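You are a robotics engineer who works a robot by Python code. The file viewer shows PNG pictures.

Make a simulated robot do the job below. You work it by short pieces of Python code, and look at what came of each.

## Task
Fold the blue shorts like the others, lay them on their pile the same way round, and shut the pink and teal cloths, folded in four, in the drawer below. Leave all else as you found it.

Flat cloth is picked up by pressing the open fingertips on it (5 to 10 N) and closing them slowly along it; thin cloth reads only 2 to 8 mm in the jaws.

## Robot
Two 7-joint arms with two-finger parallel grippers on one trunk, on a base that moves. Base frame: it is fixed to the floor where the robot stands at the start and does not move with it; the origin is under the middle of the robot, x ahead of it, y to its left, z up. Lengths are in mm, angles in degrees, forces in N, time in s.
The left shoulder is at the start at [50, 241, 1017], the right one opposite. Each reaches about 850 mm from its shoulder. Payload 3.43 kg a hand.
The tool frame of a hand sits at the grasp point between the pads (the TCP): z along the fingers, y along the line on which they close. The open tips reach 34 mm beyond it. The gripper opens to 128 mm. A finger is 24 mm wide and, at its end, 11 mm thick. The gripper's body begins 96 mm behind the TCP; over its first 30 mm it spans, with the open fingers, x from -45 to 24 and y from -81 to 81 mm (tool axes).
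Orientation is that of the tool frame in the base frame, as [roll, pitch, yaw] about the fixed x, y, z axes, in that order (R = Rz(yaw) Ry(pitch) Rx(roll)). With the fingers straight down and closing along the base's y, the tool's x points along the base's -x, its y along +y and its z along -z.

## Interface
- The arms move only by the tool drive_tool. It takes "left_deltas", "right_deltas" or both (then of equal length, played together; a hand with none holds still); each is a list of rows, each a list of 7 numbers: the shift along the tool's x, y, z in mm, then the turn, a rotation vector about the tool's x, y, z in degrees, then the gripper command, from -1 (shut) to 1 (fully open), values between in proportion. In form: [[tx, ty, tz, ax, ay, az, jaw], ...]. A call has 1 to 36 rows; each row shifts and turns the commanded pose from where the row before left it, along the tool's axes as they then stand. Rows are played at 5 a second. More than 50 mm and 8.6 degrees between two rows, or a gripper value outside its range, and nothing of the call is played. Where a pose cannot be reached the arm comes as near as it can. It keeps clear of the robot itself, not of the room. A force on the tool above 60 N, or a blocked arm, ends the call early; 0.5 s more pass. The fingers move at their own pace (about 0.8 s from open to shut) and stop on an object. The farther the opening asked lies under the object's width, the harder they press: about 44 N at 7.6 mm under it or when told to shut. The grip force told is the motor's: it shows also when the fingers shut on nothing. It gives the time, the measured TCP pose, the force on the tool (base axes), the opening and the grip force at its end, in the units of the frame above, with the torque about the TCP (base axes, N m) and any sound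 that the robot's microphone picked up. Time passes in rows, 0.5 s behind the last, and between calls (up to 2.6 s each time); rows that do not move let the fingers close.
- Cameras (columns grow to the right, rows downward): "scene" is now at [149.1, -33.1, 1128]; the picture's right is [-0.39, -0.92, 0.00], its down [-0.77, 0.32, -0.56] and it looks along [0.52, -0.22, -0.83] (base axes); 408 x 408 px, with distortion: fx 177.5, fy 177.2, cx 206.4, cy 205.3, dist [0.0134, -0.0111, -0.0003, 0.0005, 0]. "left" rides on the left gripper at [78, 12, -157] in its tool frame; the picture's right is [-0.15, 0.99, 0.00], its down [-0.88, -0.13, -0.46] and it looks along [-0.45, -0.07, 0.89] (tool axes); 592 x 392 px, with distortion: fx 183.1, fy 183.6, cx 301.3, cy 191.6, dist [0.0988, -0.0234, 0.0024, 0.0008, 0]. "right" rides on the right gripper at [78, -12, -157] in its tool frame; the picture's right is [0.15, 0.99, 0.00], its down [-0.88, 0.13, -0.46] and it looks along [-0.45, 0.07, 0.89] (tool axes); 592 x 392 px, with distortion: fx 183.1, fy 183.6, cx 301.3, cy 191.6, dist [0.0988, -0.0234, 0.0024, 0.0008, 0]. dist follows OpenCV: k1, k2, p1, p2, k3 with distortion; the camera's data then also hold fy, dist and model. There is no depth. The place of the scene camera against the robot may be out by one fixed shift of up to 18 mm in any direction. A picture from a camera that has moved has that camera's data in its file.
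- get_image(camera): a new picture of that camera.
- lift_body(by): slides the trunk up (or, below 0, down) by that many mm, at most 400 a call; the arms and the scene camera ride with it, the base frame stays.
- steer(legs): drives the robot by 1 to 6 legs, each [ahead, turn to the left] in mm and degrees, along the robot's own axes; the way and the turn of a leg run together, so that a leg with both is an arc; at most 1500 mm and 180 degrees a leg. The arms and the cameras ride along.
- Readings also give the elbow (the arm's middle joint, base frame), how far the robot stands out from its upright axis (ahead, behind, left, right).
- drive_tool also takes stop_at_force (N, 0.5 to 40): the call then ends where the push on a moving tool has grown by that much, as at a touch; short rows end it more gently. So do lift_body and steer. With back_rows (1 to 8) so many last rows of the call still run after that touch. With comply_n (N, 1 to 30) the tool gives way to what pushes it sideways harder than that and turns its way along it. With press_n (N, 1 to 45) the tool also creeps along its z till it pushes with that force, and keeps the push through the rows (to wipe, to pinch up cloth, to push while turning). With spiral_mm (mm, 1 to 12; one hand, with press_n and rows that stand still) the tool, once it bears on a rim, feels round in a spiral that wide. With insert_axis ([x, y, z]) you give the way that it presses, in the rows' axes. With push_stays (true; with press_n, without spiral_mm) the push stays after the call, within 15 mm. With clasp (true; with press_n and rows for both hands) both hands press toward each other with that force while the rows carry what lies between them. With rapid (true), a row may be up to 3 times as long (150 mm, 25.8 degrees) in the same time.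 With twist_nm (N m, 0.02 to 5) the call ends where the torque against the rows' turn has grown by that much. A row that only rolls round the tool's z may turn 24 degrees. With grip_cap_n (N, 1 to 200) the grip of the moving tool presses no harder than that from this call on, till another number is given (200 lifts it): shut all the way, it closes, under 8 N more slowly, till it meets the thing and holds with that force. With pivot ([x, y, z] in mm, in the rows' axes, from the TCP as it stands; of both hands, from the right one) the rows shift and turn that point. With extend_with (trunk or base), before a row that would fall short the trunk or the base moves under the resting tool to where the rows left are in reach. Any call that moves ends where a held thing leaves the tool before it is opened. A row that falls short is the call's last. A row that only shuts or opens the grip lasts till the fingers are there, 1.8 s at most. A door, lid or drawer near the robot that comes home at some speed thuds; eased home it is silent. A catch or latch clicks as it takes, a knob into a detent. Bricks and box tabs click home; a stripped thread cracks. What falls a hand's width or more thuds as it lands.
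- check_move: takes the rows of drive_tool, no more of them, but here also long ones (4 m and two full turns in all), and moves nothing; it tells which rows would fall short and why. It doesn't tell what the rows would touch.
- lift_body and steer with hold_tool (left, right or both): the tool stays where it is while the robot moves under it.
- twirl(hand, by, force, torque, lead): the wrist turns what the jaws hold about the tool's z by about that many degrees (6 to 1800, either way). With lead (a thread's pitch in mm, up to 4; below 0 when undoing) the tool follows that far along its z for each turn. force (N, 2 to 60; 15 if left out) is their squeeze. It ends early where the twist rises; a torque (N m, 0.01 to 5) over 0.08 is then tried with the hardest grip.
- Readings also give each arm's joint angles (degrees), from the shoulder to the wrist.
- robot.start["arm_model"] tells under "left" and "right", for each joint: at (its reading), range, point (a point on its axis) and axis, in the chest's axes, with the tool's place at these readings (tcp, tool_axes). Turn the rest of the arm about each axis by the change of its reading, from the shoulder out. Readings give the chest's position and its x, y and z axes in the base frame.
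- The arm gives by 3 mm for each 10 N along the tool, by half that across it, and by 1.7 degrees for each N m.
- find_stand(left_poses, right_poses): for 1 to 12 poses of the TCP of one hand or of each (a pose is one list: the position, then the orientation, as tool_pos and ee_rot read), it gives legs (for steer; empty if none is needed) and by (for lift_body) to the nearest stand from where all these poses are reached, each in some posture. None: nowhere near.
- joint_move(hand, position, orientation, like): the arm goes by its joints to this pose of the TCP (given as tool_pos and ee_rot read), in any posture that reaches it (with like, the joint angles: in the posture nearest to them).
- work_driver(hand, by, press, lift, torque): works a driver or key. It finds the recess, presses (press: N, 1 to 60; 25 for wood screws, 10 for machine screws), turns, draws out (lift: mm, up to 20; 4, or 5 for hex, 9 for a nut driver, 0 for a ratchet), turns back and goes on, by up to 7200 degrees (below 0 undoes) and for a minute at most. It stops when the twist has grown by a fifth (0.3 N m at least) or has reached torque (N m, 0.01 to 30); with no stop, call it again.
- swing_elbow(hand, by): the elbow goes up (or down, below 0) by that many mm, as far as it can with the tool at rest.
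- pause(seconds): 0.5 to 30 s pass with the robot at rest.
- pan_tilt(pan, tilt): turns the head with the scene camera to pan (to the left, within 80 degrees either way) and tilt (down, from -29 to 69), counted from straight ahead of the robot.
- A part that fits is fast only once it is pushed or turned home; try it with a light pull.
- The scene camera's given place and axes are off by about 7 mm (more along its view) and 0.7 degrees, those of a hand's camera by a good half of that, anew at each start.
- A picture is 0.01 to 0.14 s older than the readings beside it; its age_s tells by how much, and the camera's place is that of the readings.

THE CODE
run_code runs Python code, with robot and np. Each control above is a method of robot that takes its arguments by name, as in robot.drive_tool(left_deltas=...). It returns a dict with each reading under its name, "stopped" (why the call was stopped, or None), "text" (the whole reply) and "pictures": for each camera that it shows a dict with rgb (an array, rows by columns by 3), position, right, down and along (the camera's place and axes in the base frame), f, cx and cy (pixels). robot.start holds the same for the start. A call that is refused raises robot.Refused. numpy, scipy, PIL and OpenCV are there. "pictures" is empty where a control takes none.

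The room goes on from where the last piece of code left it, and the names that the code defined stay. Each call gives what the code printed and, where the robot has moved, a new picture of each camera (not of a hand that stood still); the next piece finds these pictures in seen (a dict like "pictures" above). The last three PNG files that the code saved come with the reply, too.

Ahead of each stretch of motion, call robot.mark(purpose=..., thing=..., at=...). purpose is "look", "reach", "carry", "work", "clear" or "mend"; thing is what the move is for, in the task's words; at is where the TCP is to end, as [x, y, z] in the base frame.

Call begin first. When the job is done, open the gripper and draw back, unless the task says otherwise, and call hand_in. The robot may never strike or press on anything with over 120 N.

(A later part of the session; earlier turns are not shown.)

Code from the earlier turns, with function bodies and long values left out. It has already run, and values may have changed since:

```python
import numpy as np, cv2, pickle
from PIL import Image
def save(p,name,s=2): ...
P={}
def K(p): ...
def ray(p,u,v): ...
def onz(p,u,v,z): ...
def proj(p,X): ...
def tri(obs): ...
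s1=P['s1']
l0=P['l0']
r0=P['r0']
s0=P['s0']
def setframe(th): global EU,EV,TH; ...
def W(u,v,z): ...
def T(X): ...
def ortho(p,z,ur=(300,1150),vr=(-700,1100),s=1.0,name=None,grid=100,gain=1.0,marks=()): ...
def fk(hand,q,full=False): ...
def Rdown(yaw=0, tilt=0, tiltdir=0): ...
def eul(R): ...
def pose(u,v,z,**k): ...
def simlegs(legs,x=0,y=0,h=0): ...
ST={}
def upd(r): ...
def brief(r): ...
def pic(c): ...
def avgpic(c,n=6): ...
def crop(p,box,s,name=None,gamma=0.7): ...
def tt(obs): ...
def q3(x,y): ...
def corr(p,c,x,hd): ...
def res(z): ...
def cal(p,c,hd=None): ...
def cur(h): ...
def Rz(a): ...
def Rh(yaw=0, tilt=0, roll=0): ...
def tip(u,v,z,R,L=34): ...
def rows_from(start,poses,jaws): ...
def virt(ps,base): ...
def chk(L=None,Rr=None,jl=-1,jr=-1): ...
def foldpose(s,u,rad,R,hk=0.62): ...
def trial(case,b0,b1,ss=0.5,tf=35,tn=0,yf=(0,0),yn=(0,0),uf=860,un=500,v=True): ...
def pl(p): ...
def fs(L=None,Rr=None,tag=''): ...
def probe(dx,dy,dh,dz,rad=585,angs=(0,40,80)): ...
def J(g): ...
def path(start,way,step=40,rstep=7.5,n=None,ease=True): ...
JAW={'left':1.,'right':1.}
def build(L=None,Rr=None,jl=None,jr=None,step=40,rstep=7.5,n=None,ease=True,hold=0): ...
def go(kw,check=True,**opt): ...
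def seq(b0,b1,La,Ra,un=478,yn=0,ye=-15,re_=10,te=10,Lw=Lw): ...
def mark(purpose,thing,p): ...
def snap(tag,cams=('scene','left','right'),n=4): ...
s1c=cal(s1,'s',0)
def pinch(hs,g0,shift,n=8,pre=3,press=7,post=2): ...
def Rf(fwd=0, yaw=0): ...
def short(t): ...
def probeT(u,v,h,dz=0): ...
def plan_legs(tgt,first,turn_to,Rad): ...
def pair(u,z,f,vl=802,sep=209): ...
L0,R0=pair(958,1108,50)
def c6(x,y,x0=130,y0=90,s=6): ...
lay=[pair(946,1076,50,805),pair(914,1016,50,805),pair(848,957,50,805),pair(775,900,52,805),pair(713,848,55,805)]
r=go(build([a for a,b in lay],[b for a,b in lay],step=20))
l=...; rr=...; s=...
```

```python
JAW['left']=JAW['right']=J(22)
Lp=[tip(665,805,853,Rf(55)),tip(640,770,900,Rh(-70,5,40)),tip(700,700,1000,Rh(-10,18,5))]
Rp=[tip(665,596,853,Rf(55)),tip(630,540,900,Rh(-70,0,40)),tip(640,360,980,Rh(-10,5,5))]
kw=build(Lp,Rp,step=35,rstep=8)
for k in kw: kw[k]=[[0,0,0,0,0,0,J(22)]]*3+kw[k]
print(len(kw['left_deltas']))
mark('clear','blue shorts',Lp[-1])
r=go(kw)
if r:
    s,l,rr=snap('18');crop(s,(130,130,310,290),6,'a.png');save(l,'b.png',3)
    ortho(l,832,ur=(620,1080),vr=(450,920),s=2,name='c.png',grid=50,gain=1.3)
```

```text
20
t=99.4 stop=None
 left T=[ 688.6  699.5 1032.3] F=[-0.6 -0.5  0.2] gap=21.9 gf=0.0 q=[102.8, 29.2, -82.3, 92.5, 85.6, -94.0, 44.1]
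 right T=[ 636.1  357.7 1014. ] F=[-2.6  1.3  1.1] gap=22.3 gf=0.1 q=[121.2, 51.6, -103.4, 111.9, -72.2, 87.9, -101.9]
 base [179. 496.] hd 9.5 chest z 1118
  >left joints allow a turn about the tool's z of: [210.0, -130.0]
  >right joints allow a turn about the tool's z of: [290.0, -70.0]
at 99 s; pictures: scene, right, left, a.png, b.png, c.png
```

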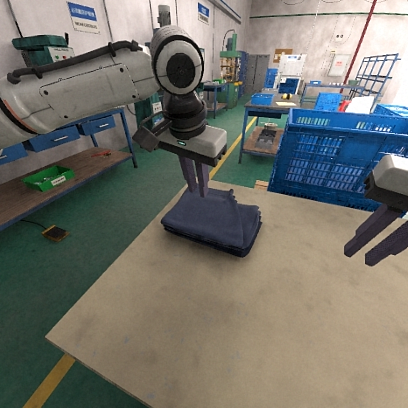

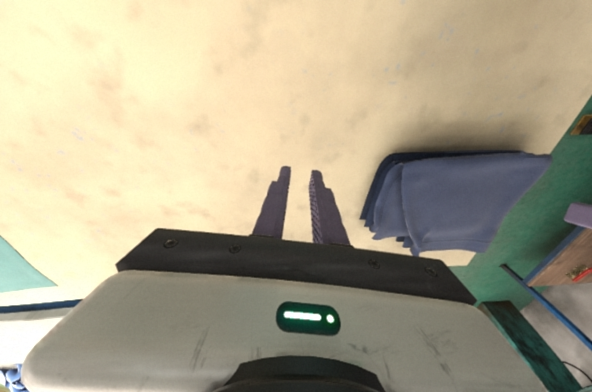

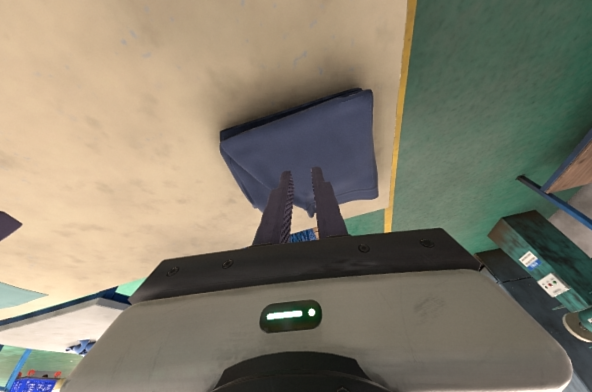

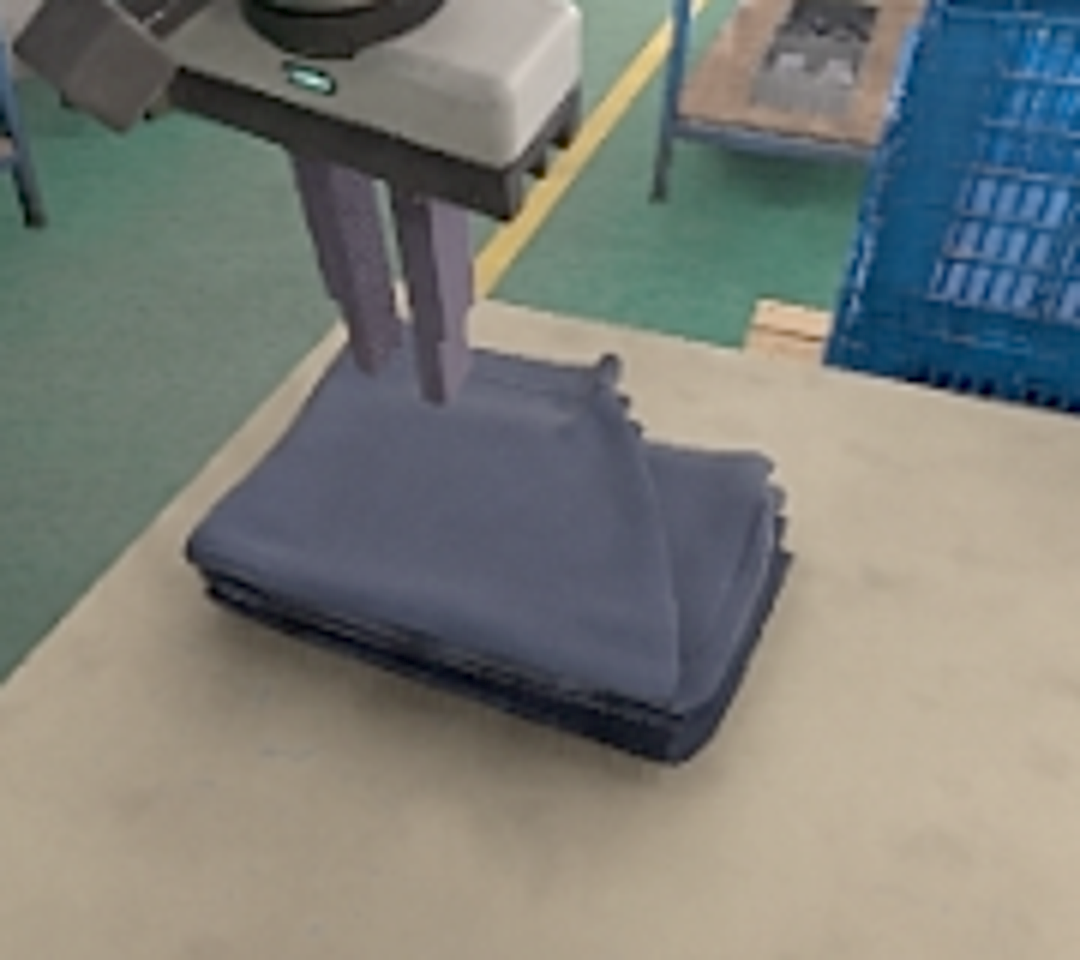

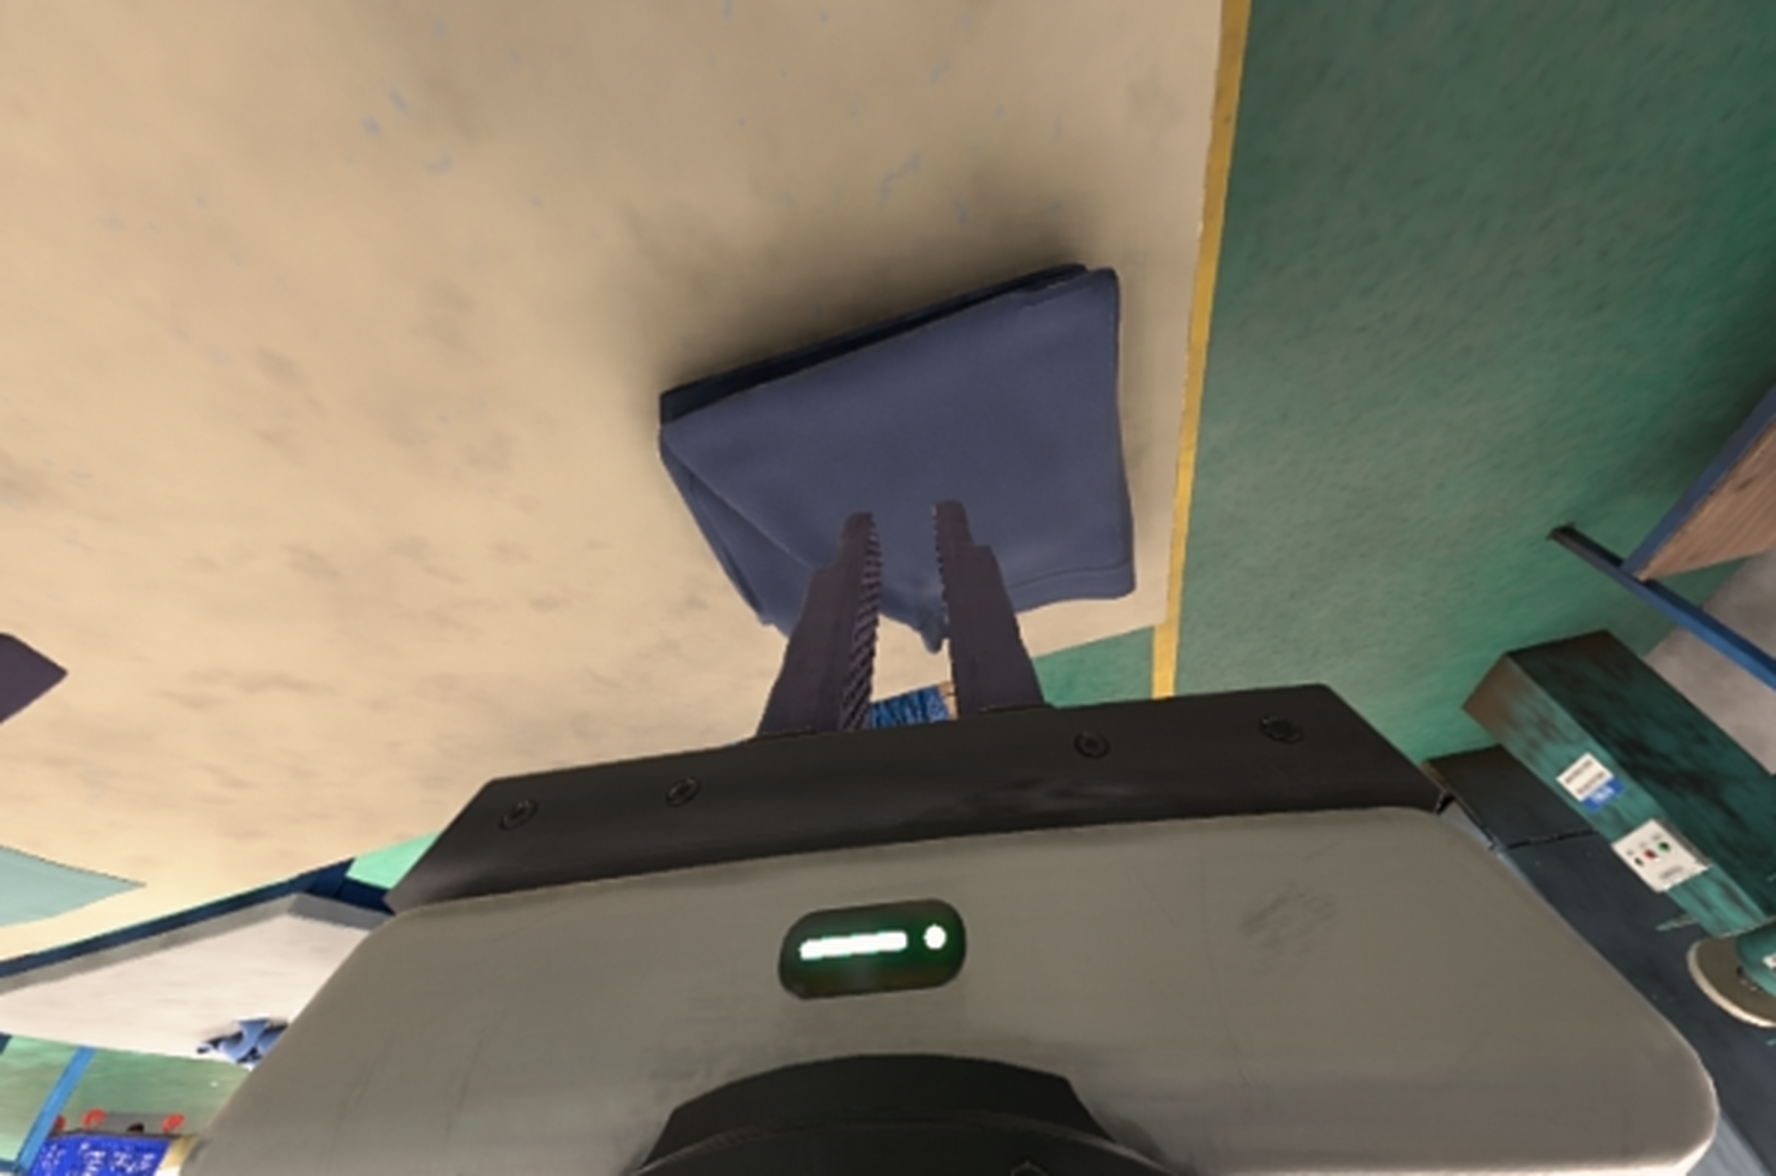

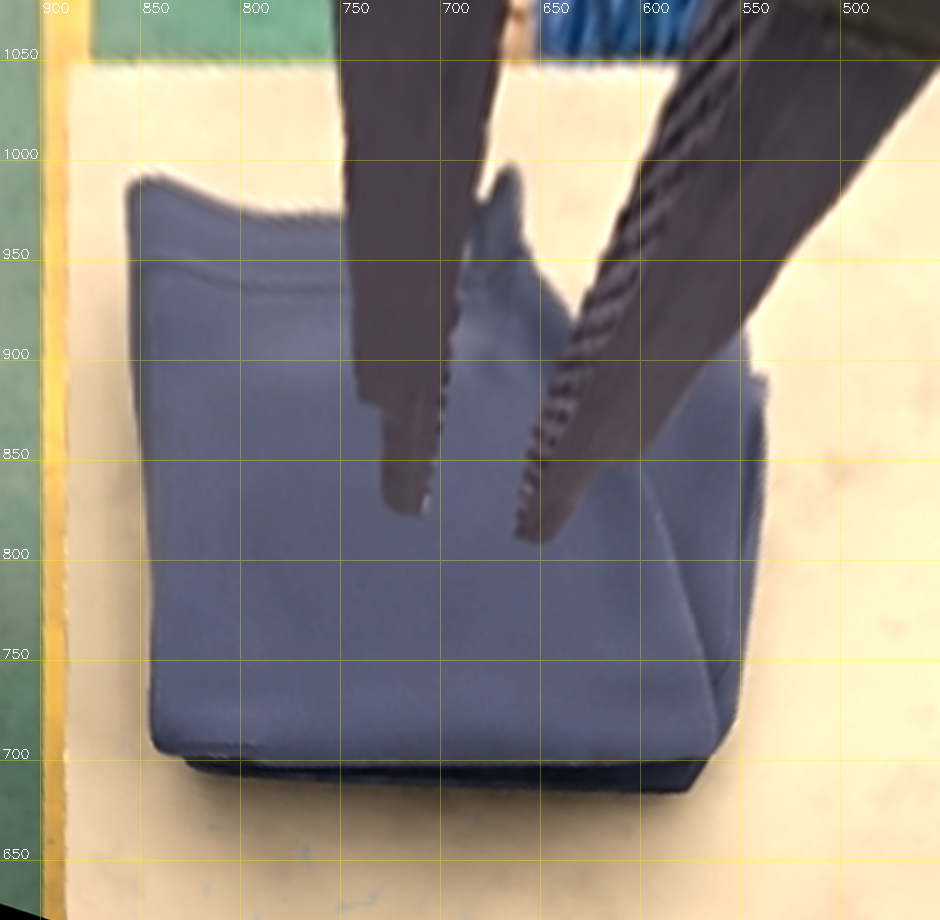

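```python
s0c=cal(s0,'s',0);r0c=cal(r0,'r');l0c=cal(l0,'l')
print('front bottom-left',tt([(s0c,*q3(438,750)),(r0c,*q3(1272,360)),(s1c,*q3(777,947))]))
print('front top-left',tt([(s0c,*q3(393,700)),(r0c,*q3(1397,380)),(s1c,*q3(790,880))]))
print('front top-right',tt([(s0c,*q3(662,430)),(r0c,*q3(755,655))]))
print('post',tt([(s0c,*q3(533,616)),(r0c,*q3(1088,468)),(s1c,*q3(963,930))]))
print('bar',tt([(r0c,*q3(1072,408)),(s0c,*q3(564,636)),(l0c,*q3(497,484)),(s1c,*q3(990,990))]),tt([(r0c,*q3(908,488)),(s0c,*q3(630,556)),(l0c,*q3(408,588)),(s1c,*q3(1150,990))]))
for px in[(790,358),(945,408),(1100,352),(1112,282),(537,195),(598,135)]: print('floor',px,T(onz(s0c,*q3(*px),0)).round())
print('board top',tt([(s0c,*q3(1135,78)),(r0c,*q3(105,612))]), tt([(s0c,*q3(945,408)),(r0c,*q3(105,612))]))
for u,v,h in[(720,-860,90),(720,-900,90),(650,-860,90),(600,-900,90),(780,-860,90),(530,-980,90),(180,-330,0),(130,-330,0),(60,-330,0)]: print(probeT(u,v,h))
ortho(s0c,0,ur=(-600,2400),vr=(-2600,400),s=0.35,grid=200,name='a.png')
Image.fromarray(np.hstack([crop(s0,(100,130,250,270),6),crop(s1,(240,260,408,400),6)])).save('b.png')
```

```text
front bottom-left (array([ 349.9, -185.8,  604. ]), [[0.9, -0.7], [0.4, -0.5], [-0.9, -0.6]])
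front top-left (array([ 357.8, -180.3,  709.1]), [[0.5, 0.7], [1.2, 2.6], [0.4, 1.3]])
front top-right (array([ 352. , -604.3,  711. ]), [[0.2, 0.1], [0.2, 0.3]])
post (array([ 346.4, -334.6,  653.3]), [[-0.4, 0.1], [-0.4, -0.6], [0.3, -0.3]])
bar (array([ 301.8, -332.1,  658.6]), [[0.3, 0.1], [0.3, -0.3], [0.8, -1.0], [0.6, -0.3]]) (array([ 301.3, -455.4,  659.6]), [[-0.0, -0.3], [0.3, 0.1], [-0.0, -0.0], [-0.3, -0.7]])
floor (790, 358) [  606. -2109.     0.]
floor (945, 408) [   36. -2115.    -0.]
floor (1100, 352) [ -380. -2826.     0.]
floor (1112, 282) [ -364. -3518.     0.]
floor (537, 195) [ 2368. -2833.     0.]
floor (598, 135) [ 2670. -3866.     0.]
board top (array([ 143.6, -364.8, 1071.5]), [[-60.0, -2.4], [-10034.7, -10203.7]]) (array([   38.3, -2044.3,    39. ]), [[-0.0, 0.0], [-0.1, -0.0]])
((array([ 710., -860.]), 84), None)
((array([ 722., -934.]), 84), None)
((array([ 636., -873.]), 84), None)
((array([ 562., -885.]), 84), None)
((array([ 784., -848.]), 84), None)
((array([ 500., -971.]), 84), None)
((array([ 167., -343.]), -6), ((array([ 167., -343.]), np.float64(-5.5)), -100.0))
((array([ 167., -343.]), -6), ((array([ 167., -343.]), np.float64(-5.5)), -100.0))
((array([  93., -355.]), -6), ((array([  93., -355.]), np.float64(-5.5)), 0.0))
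at 99 s; pictures: scene, a.png, b.png
```

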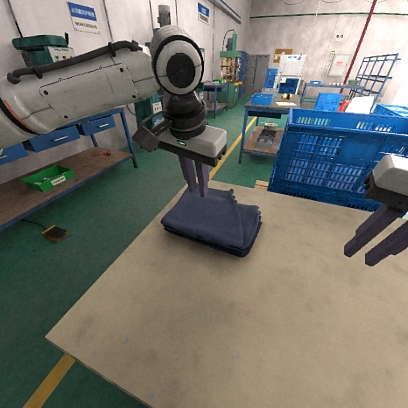

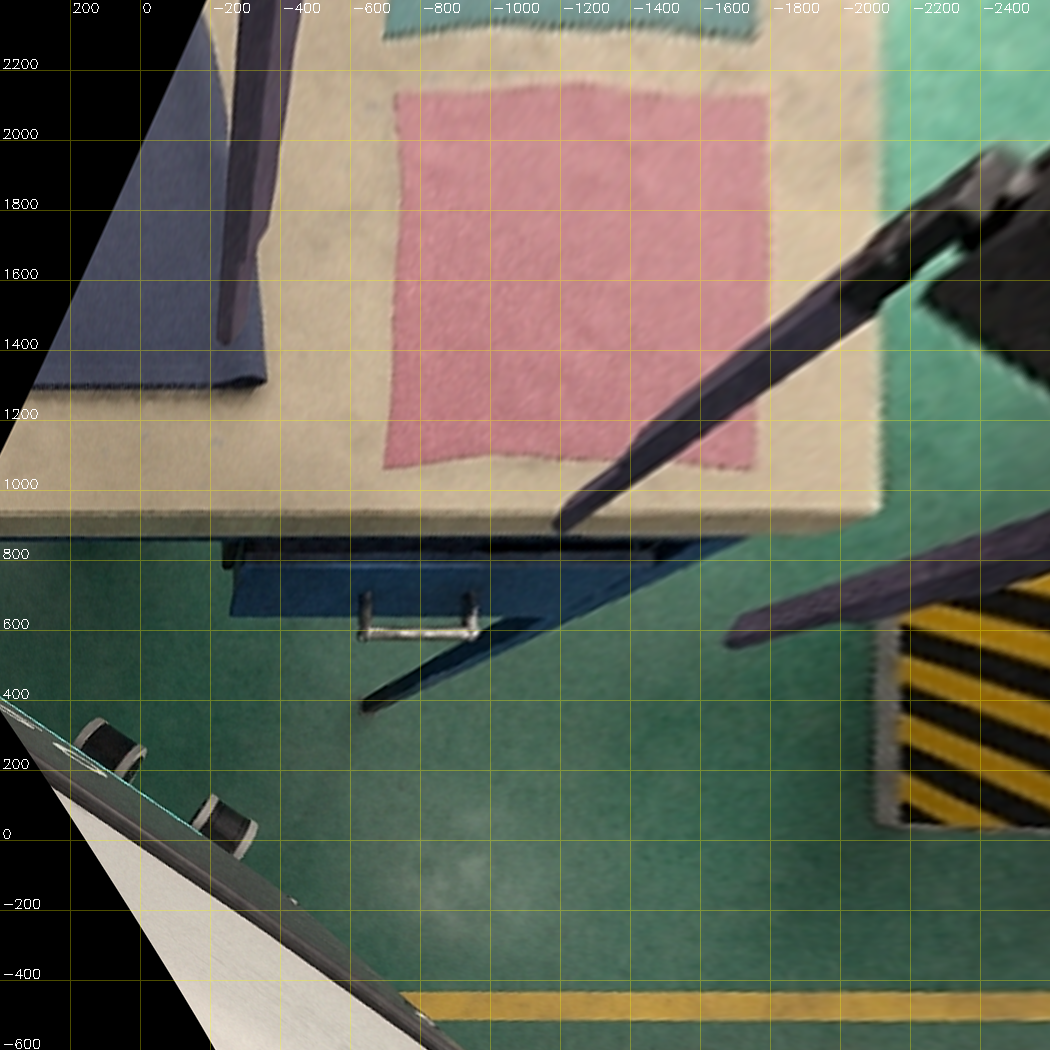

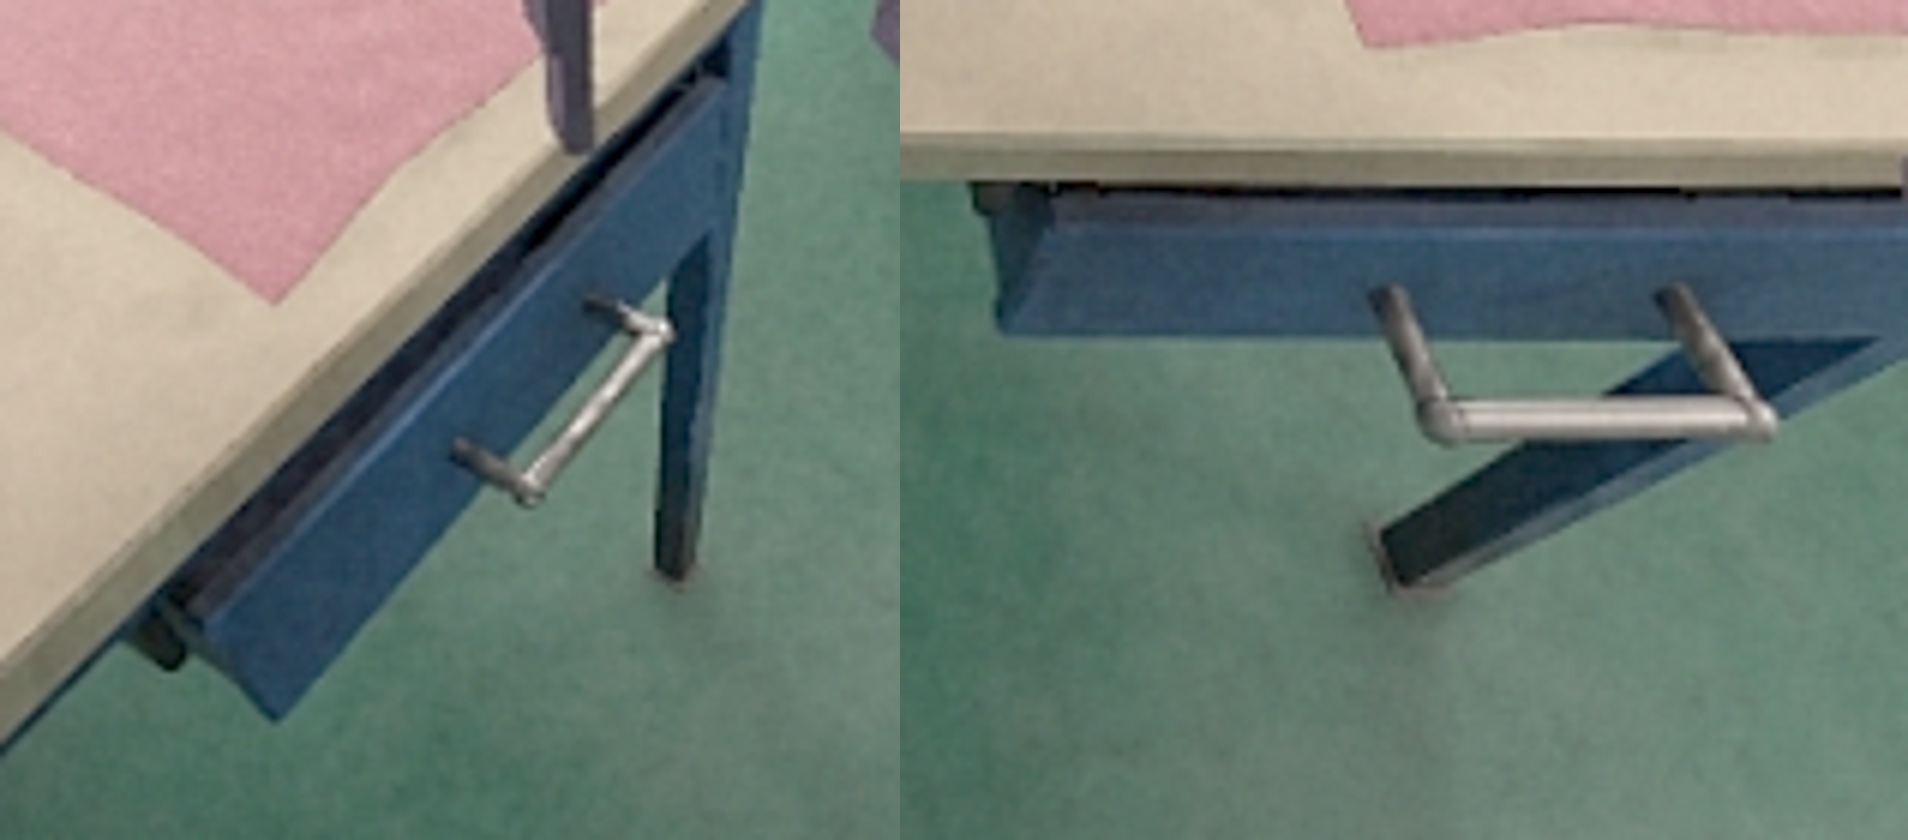

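```python
s8=P['s8']
print('grey table',[T(onz(s8,*q3(*px),z)).round() for px in[(650,365),(935,305)] for z in(700,790)])
print(tt([(s8,*q3(935,303)),(s0c,*q3(378,135)),(s1c,*q3(1110,418))]))
legs=[[-215,-55],[70,-44.5],[1350,0]]
for i in range(1,4): print(simlegs(legs[:i],*ST['robot x, y, heading']))
mark('reach','pink cloth',W(530,-440,900))
robot.pan_tilt(pan=0,tilt=50)
r=brief(robot.steer(legs=legs))
s,=snap('19',['scene']);save(s,'a.png',2)
```

```text
grey table [array([1314., -356.,  700.]), array([1135., -272.,  790.]), array([ 1365., -1178.,   700.]), array([1177., -952.,  790.])]
(array([1212.4, -991.5,  780.2]), [[0.2, -0.4], [-0.3, -0.0], [-0.0, 0.5]])
(array([-18., 560.]), np.float64(-45.5))
(array([  8., 496.]), np.float64(-90.0))
(array([   8., -854.]), np.float64(-90.0))
t=111.6 stop=None
 left T=[  101.  -1383.7  1032.3] F=[-2.8 -0.7  0. ] gap=21.9 gf=0.0 q=[102.6, 29.4, -82.0, 92.6, 85.6, -94.0, 44.1]
 right T=[ -225.3 -1270.2  1014.2] F=[-0.2  0.9 -0.2] gap=22.3 gf=0.1 q=[121.1, 51.5, -103.2, 111.9, -72.2, 88.0, -101.7]
 base [  -7. -844.] hd -90.6 chest z 1118
at 112 s; pictures: scene, right, left, a.png
```

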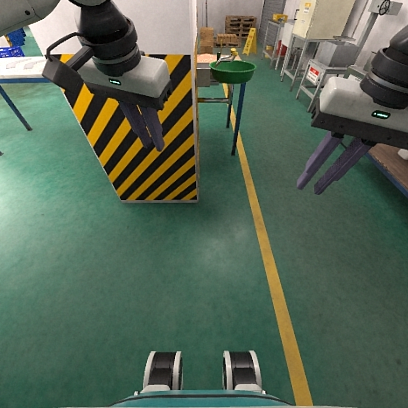

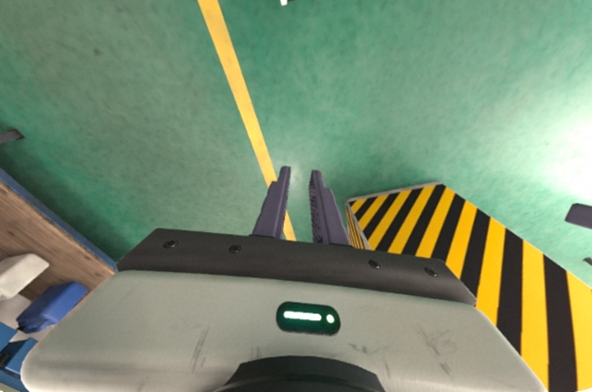

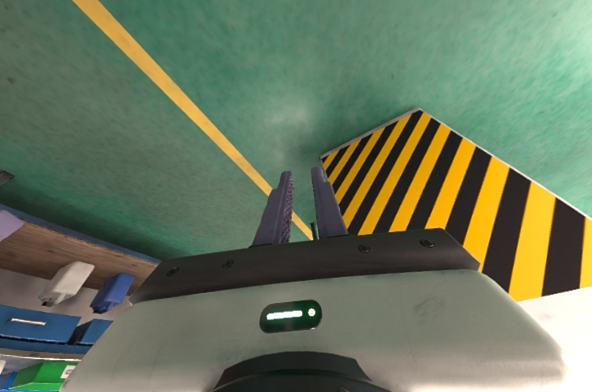

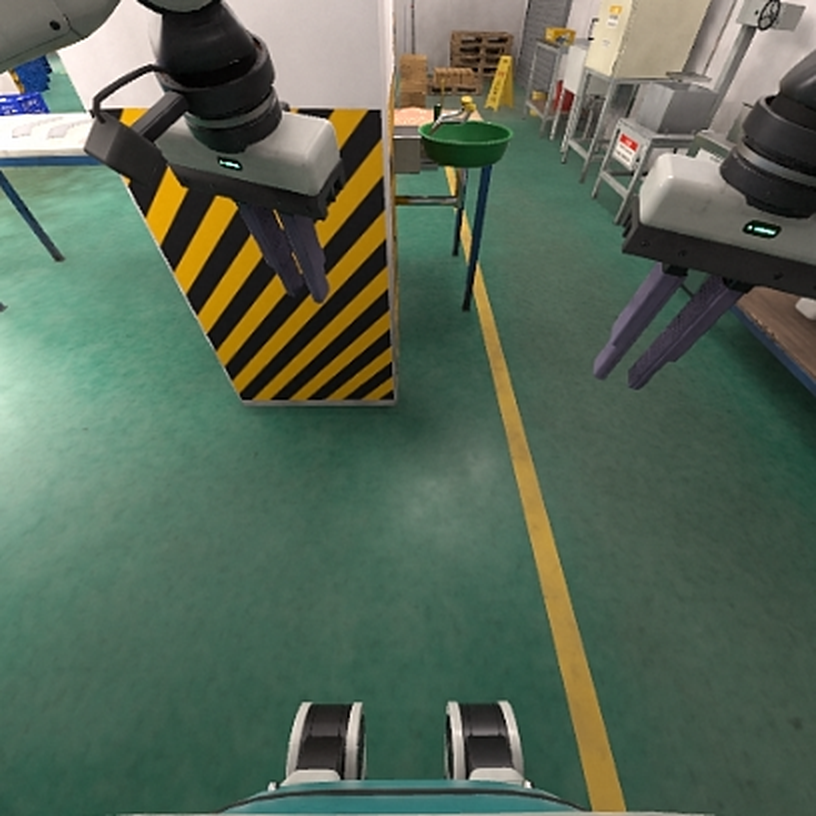

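```python
legs=[[60,0],[350*np.radians(150),150.6]]
print(simlegs(legs,*ST['robot x, y, heading']))
r=brief(robot.steer(legs=legs))
s,=snap('20',['scene']);save(s,'a.png',3)
for u,v,h in[(700,-900,90),(700,-860,90),(640,-900,90),(760,-900,90),(700,-900,105)]: print(probeT(u,v,h))
```

```text
(array([  643., -1082.]), np.float64(60.0))
t=118.8 stop=None
 left T=[ 823.6 -571.8 1032.9] F=[ 1.8 -1.  -1.1] gap=21.9 gf=0.0 q=[102.6, 29.4, -81.9, 92.6, 85.5, -94.0, 44.1]
 right T=[1048.5 -833.9 1014.2] F=[-0.3 -4.2  2.7] gap=22.3 gf=0.2 q=[121.0, 51.5, -103.1, 112.0, -72.3, 88.0, -101.6]
 base [  648. -1093.] hd 59.0 chest z 1118
  >cut short: leg 2
((array([ 700., -862.]), 89), ((array([ 700., -862.]), np.float64(89.0)), 0.0))
((array([ 700., -862.]), 89), ((array([ 700., -862.]), np.float64(89.0)), 0.0))
((array([ 661., -926.]), 89), ((array([ 661., -926.]), np.float64(89.0)), 0.0))
((array([ 764., -900.]), 89), ((array([ 764., -900.]), np.float64(89.0)), 0.0))
((array([ 700., -862.]), 104), None)
at 119 s; pictures: scene, right, left, a.png
```

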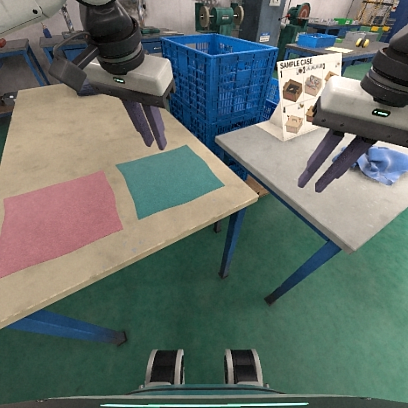

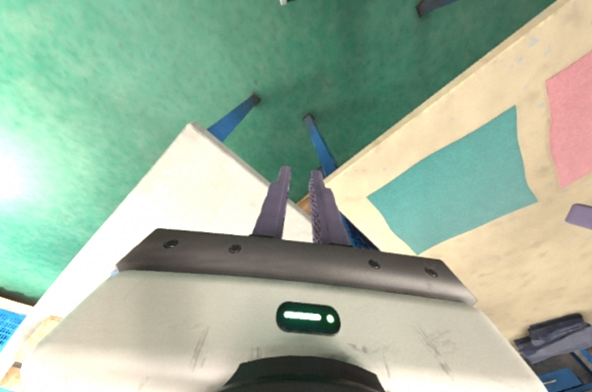

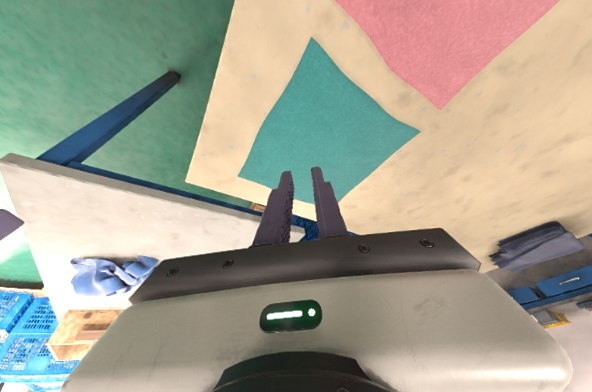

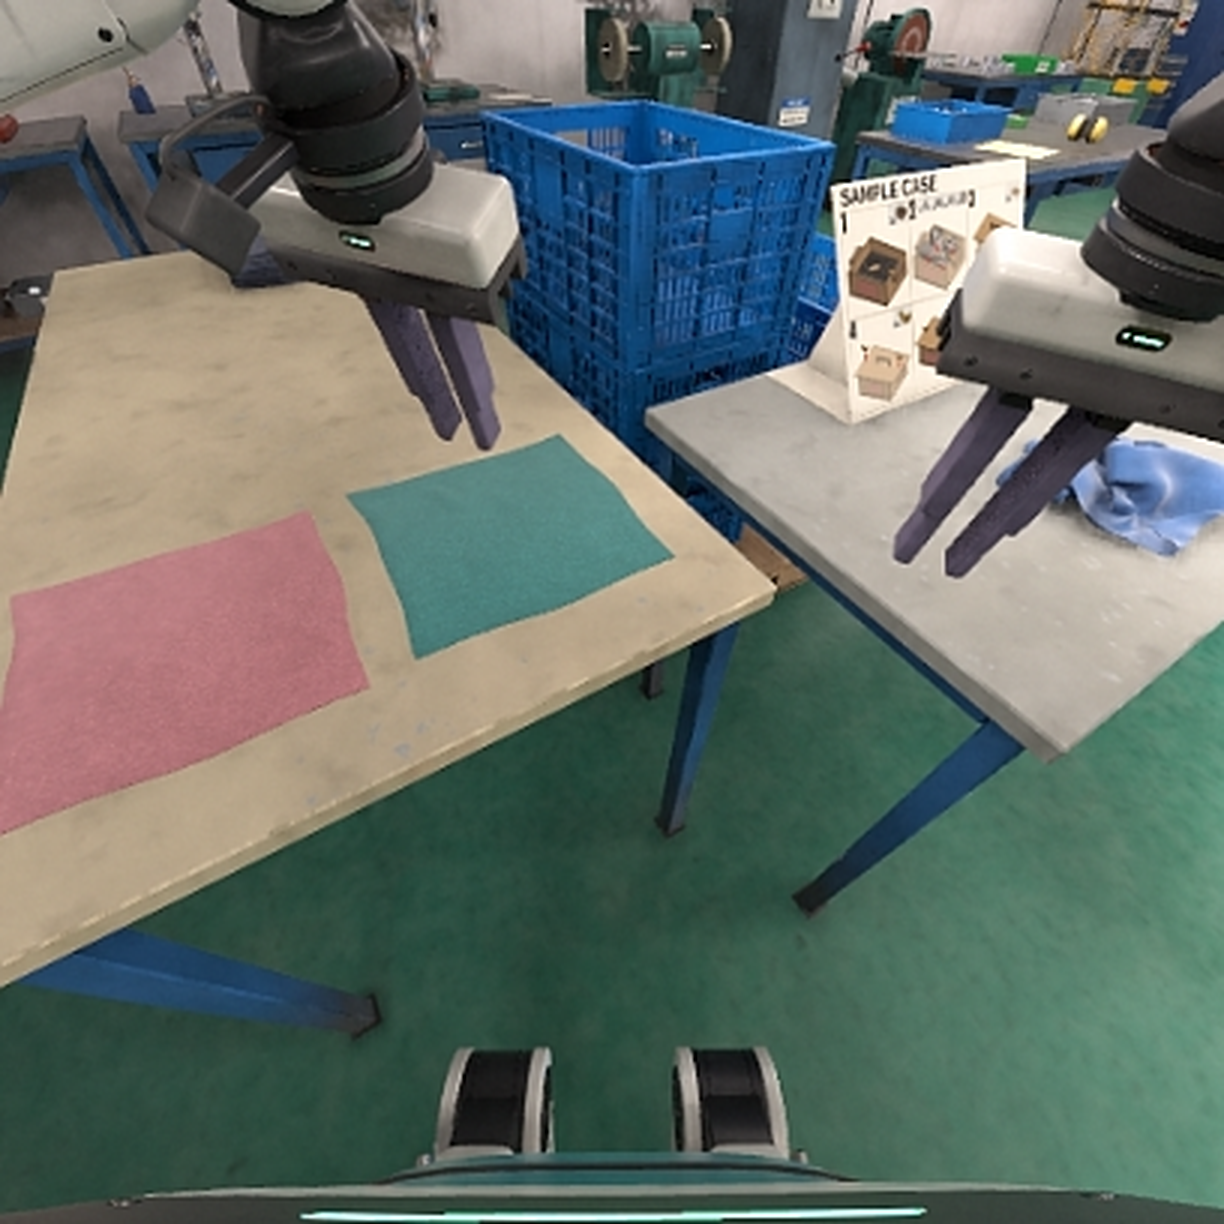

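```python
l,rr=snap('20',['left','right'])
a=ortho(s,793,ur=(330,1120),vr=(-700,-230),s=1.2,grid=50);b=ortho(l,793,ur=(330,1120),vr=(-700,-230),s=1.2,grid=50);c=ortho(rr,793,ur=(330,1120),vr=(-700,-230),s=1.2,grid=50)
Image.fromarray(np.hstack([a,b,c])).save('a.png')
def Re_(f): return Rh(0,0,f)
def pe(uc,v,z,f,sep=256): return tip(uc-sep/2,v,z,Re_(f)),tip(uc+sep/2,v,z,Re_(f))
def drape_e(uc,vf,f0=40,f1=42): return [pe(uc,vf+172,945,f0),pe(uc,vf+140,915,f0),pe(uc,vf+75,860,f1),pe(uc,vf+12,818,f1),pe(uc,vf-30,825,f1)]
for b in[(690,-900,90),(680,-920,90)]:
    for nm,sq in[('pink',[pe(531,-440,860,0),pe(531,-440,801,0),pe(531,-440,950,10)]+drape_e(502,-478)),('teal',[pe(884,-441,860,0),pe(884,-441,801,0),pe(884,-441,950,10)]+drape_e(502,-292,55,48))]:
        print(b,nm,short(chk(virt([a for a,_ in sq],b),virt([a for _,a in sq],b))['text']))
```

```text
(690, -900, 90) pink [('left', '8 ', 'joint 4 at its end (1 is at the shoulder)', '32.0')]
(690, -900, 90) teal every row is in reach
(680, -920, 90) pink [('left', '8 ', 'joint 4 at its end (1 is at the shoulder)', '16.0')]
(680, -920, 90) teal every row is in reach
at 119 s; pictures: scene, a.png
```

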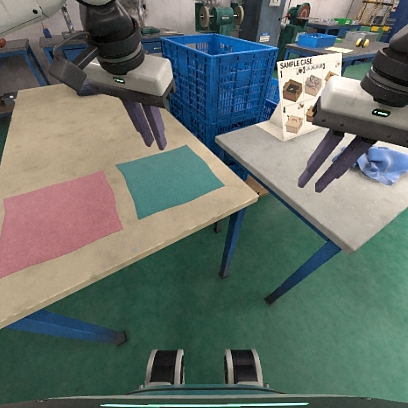

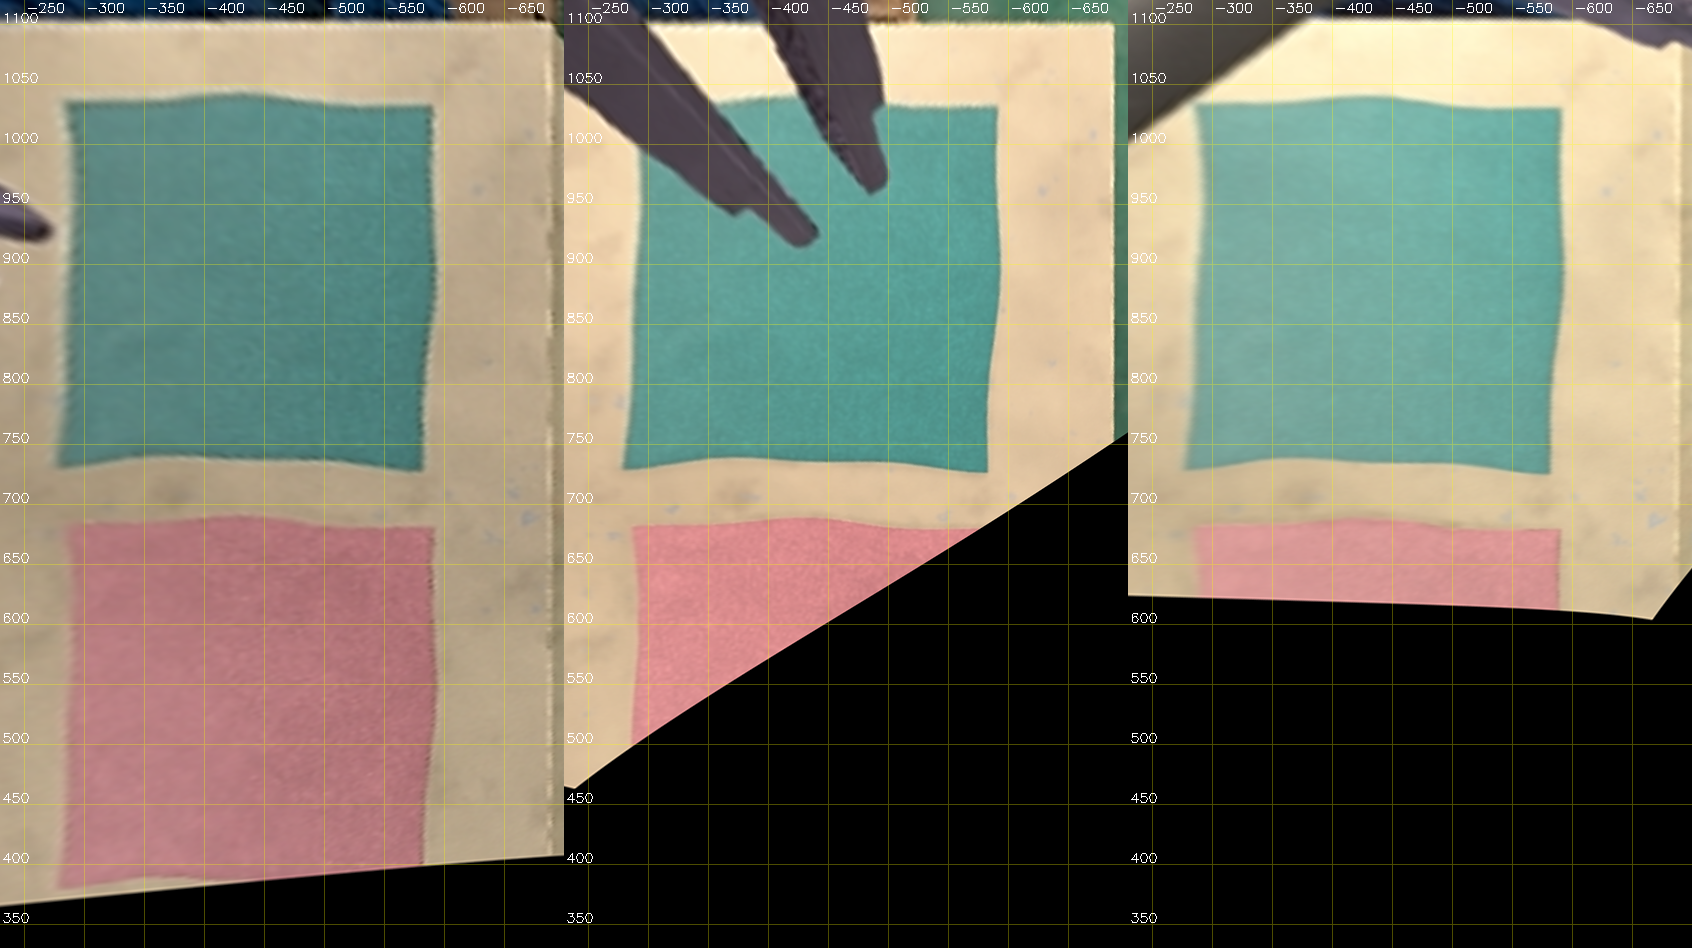

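```python
legs=[[224*np.radians(31),31],[53,0]]
print(simlegs(legs,*ST['robot x, y, heading']))
Lh=tip(408,-432,840,Re_(0));Rh_=tip(667,-440,840,Re_(0))
mark('reach','pink cloth',Lh)
brief(robot.steer(legs=legs))
r=go(build([tip(450,-425,910,Rh(25,5)),Lh],[tip(730,-450,910,Rh(25,2)),Rh_],jl=J(50),jr=J(50),rstep=8))
if r:
    s,l,rr=snap('21')
    a=ortho(s,793,ur=(330,760),vr=(-650,-230),s=1.4,grid=50);b=ortho(l,793,ur=(330,760),vr=(-650,-230),s=1.4,grid=50);c=ortho(rr,793,ur=(330,760),vr=(-650,-230),s=1.4,grid=50)
    Image.fromarray(np.hstack([a,b,c])).save('a.png')
```

```text
(array([ 680., -925.]), np.float64(90.0))
t=121.5 stop=None
 left T=[ 565.6 -385.5 1032.6] F=[ 2.5 -1.2  0.6] gap=21.9 gf=0.1 q=[102.5, 29.3, -81.8, 92.5, 85.5, -94.0, 44.1]
 right T=[ 892.5 -496.4 1013.8] F=[ 0.2 -2.8  0.8] gap=22.3 gf=0.1 q=[121.0, 51.5, -103.1, 112.0, -72.3, 88.0, -101.6]
 base [ 678. -921.] hd 89.9 chest z 1118
t=125.1 stop=None
 left T=[ 408.6 -431.6  873.2] F=[ 0.7 -0.6 -0.3] gap=50.2 gf=0.0 q=[86.3, 50.4, -86.4, 95.2, 87.7, -90.7, -45.0]
 right T=[ 666.4 -439.7  874.5] F=[ 1.5 -1.3 -0.2] gap=50.3 gf=0.0 q=[104.8, 4.4, -112.5, 77.1, -70.0, 73.4, -23.3]
 base [ 678. -921.] hd 89.9 chest z 1118
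  >left joints allow a turn about the tool's z of: [120.0, -210.0]
  >right joints allow a turn about the tool's z of: [210.0, -150.0]
at 125 s; pictures: scene, right, left, a.png
```

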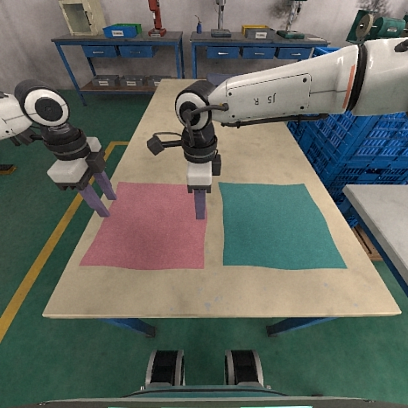

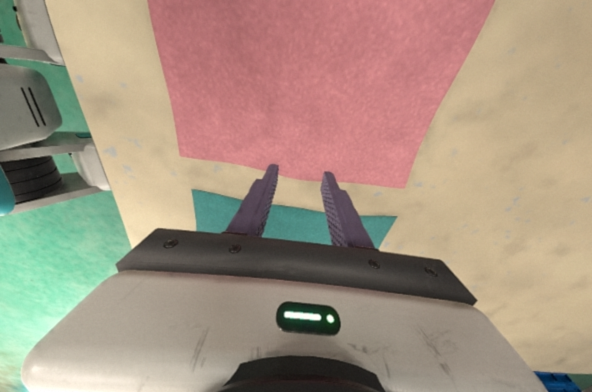

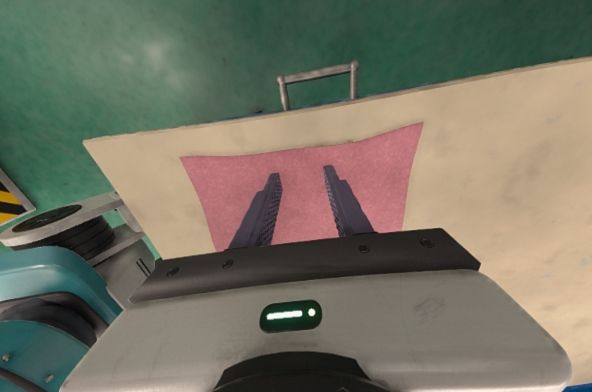

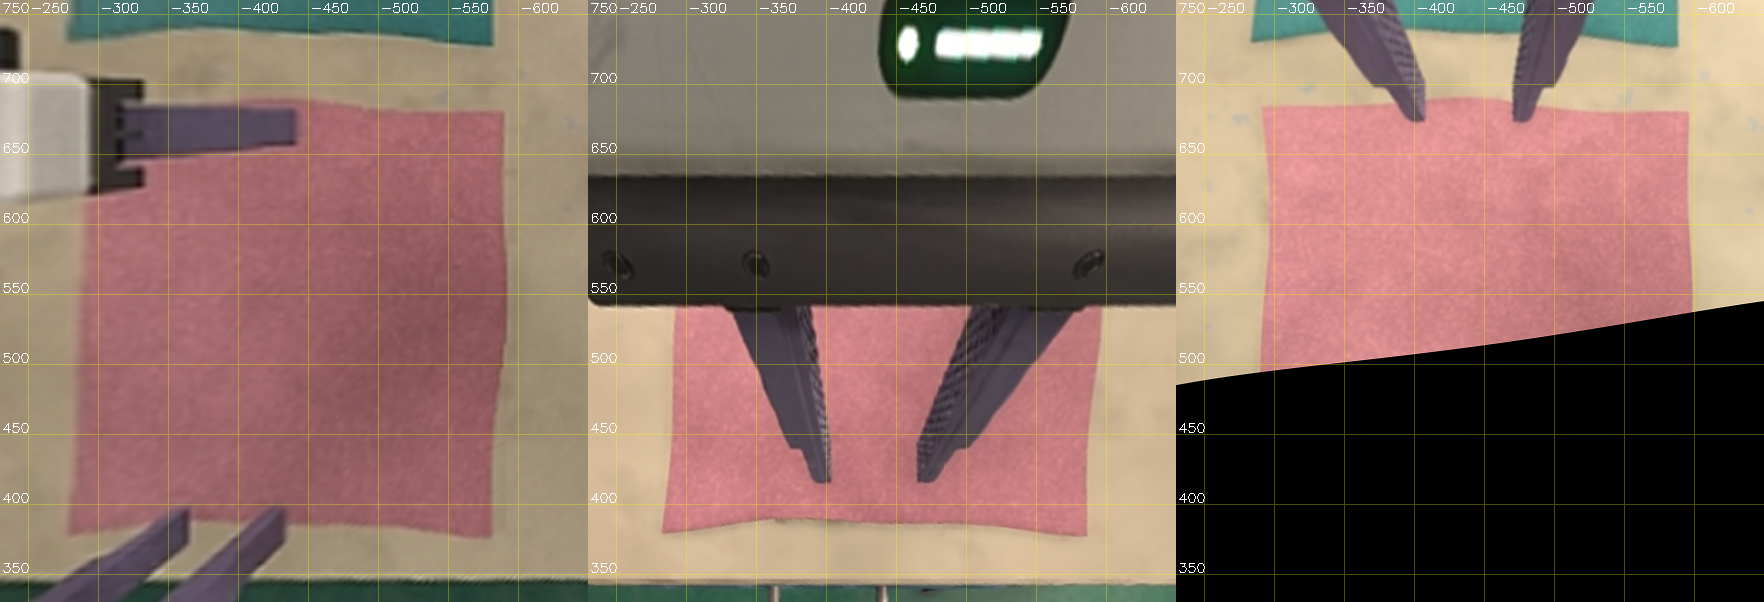

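```python
Lh=tip(408,-435,804,Re_(0));Rh_=tip(667,-443,804,Re_(0))
mark('reach','pink cloth',Lh)
go(build([Lh],[Rh_],step=25))
pinch(['left','right'],{'left':50,'right':50},{'left':0,'right':0},pre=3,n=8,press=7,post=3)
s,l,rr=snap('22')
Image.fromarray(np.hstack([crop(l,(200,90,420,260),4),crop(rr,(200,90,420,260),4)])).save('b.png')
```

```text
t=126.1 stop=None
 left T=[ 407.2 -436.   838. ] F=[ 0.7 -1.   0.2] gap=50.2 gf=0.1 q=[82.4, 50.9, -87.5, 95.8, 84.9, -87.0, -44.8]
 right T=[ 667.1 -443.2  837.5] F=[-0.8 -0.9 -0.2] gap=50.3 gf=0.1 q=[101.4, 4.0, -114.6, 77.6, -72.8, 69.9, -22.1]
 base [ 678. -921.] hd 89.9 chest z 1118
  >left joints allow a turn about the tool's z of: [120.0, -210.0]
  >right joints allow a turn about the tool's z of: [210.0, -150.0]
t=131.2 stop=None
 left T=[ 408.8 -435.4  835.5] F=[-0.2 -1.8  8.9] gap=2.2 gf=44.2 q=[82.0, 50.3, -87.5, 95.4, 84.3, -87.0, -44.7]
 right T=[ 667.  -443.   835.9] F=[-1.1  0.2  5.5] gap=2.4 gf=44.9 q=[101.1, 4.0, -114.6, 77.7, -73.3, 69.6, -22.0]
 base [ 678. -921.] hd 89.9 chest z 1118
  >left joints allow a turn about the tool's z of: [120.0, -220.0]
  >right joints allow a turn about the tool's z of: [210.0, -150.0]
at 131 s; pictures: scene, right, left, b.png
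```

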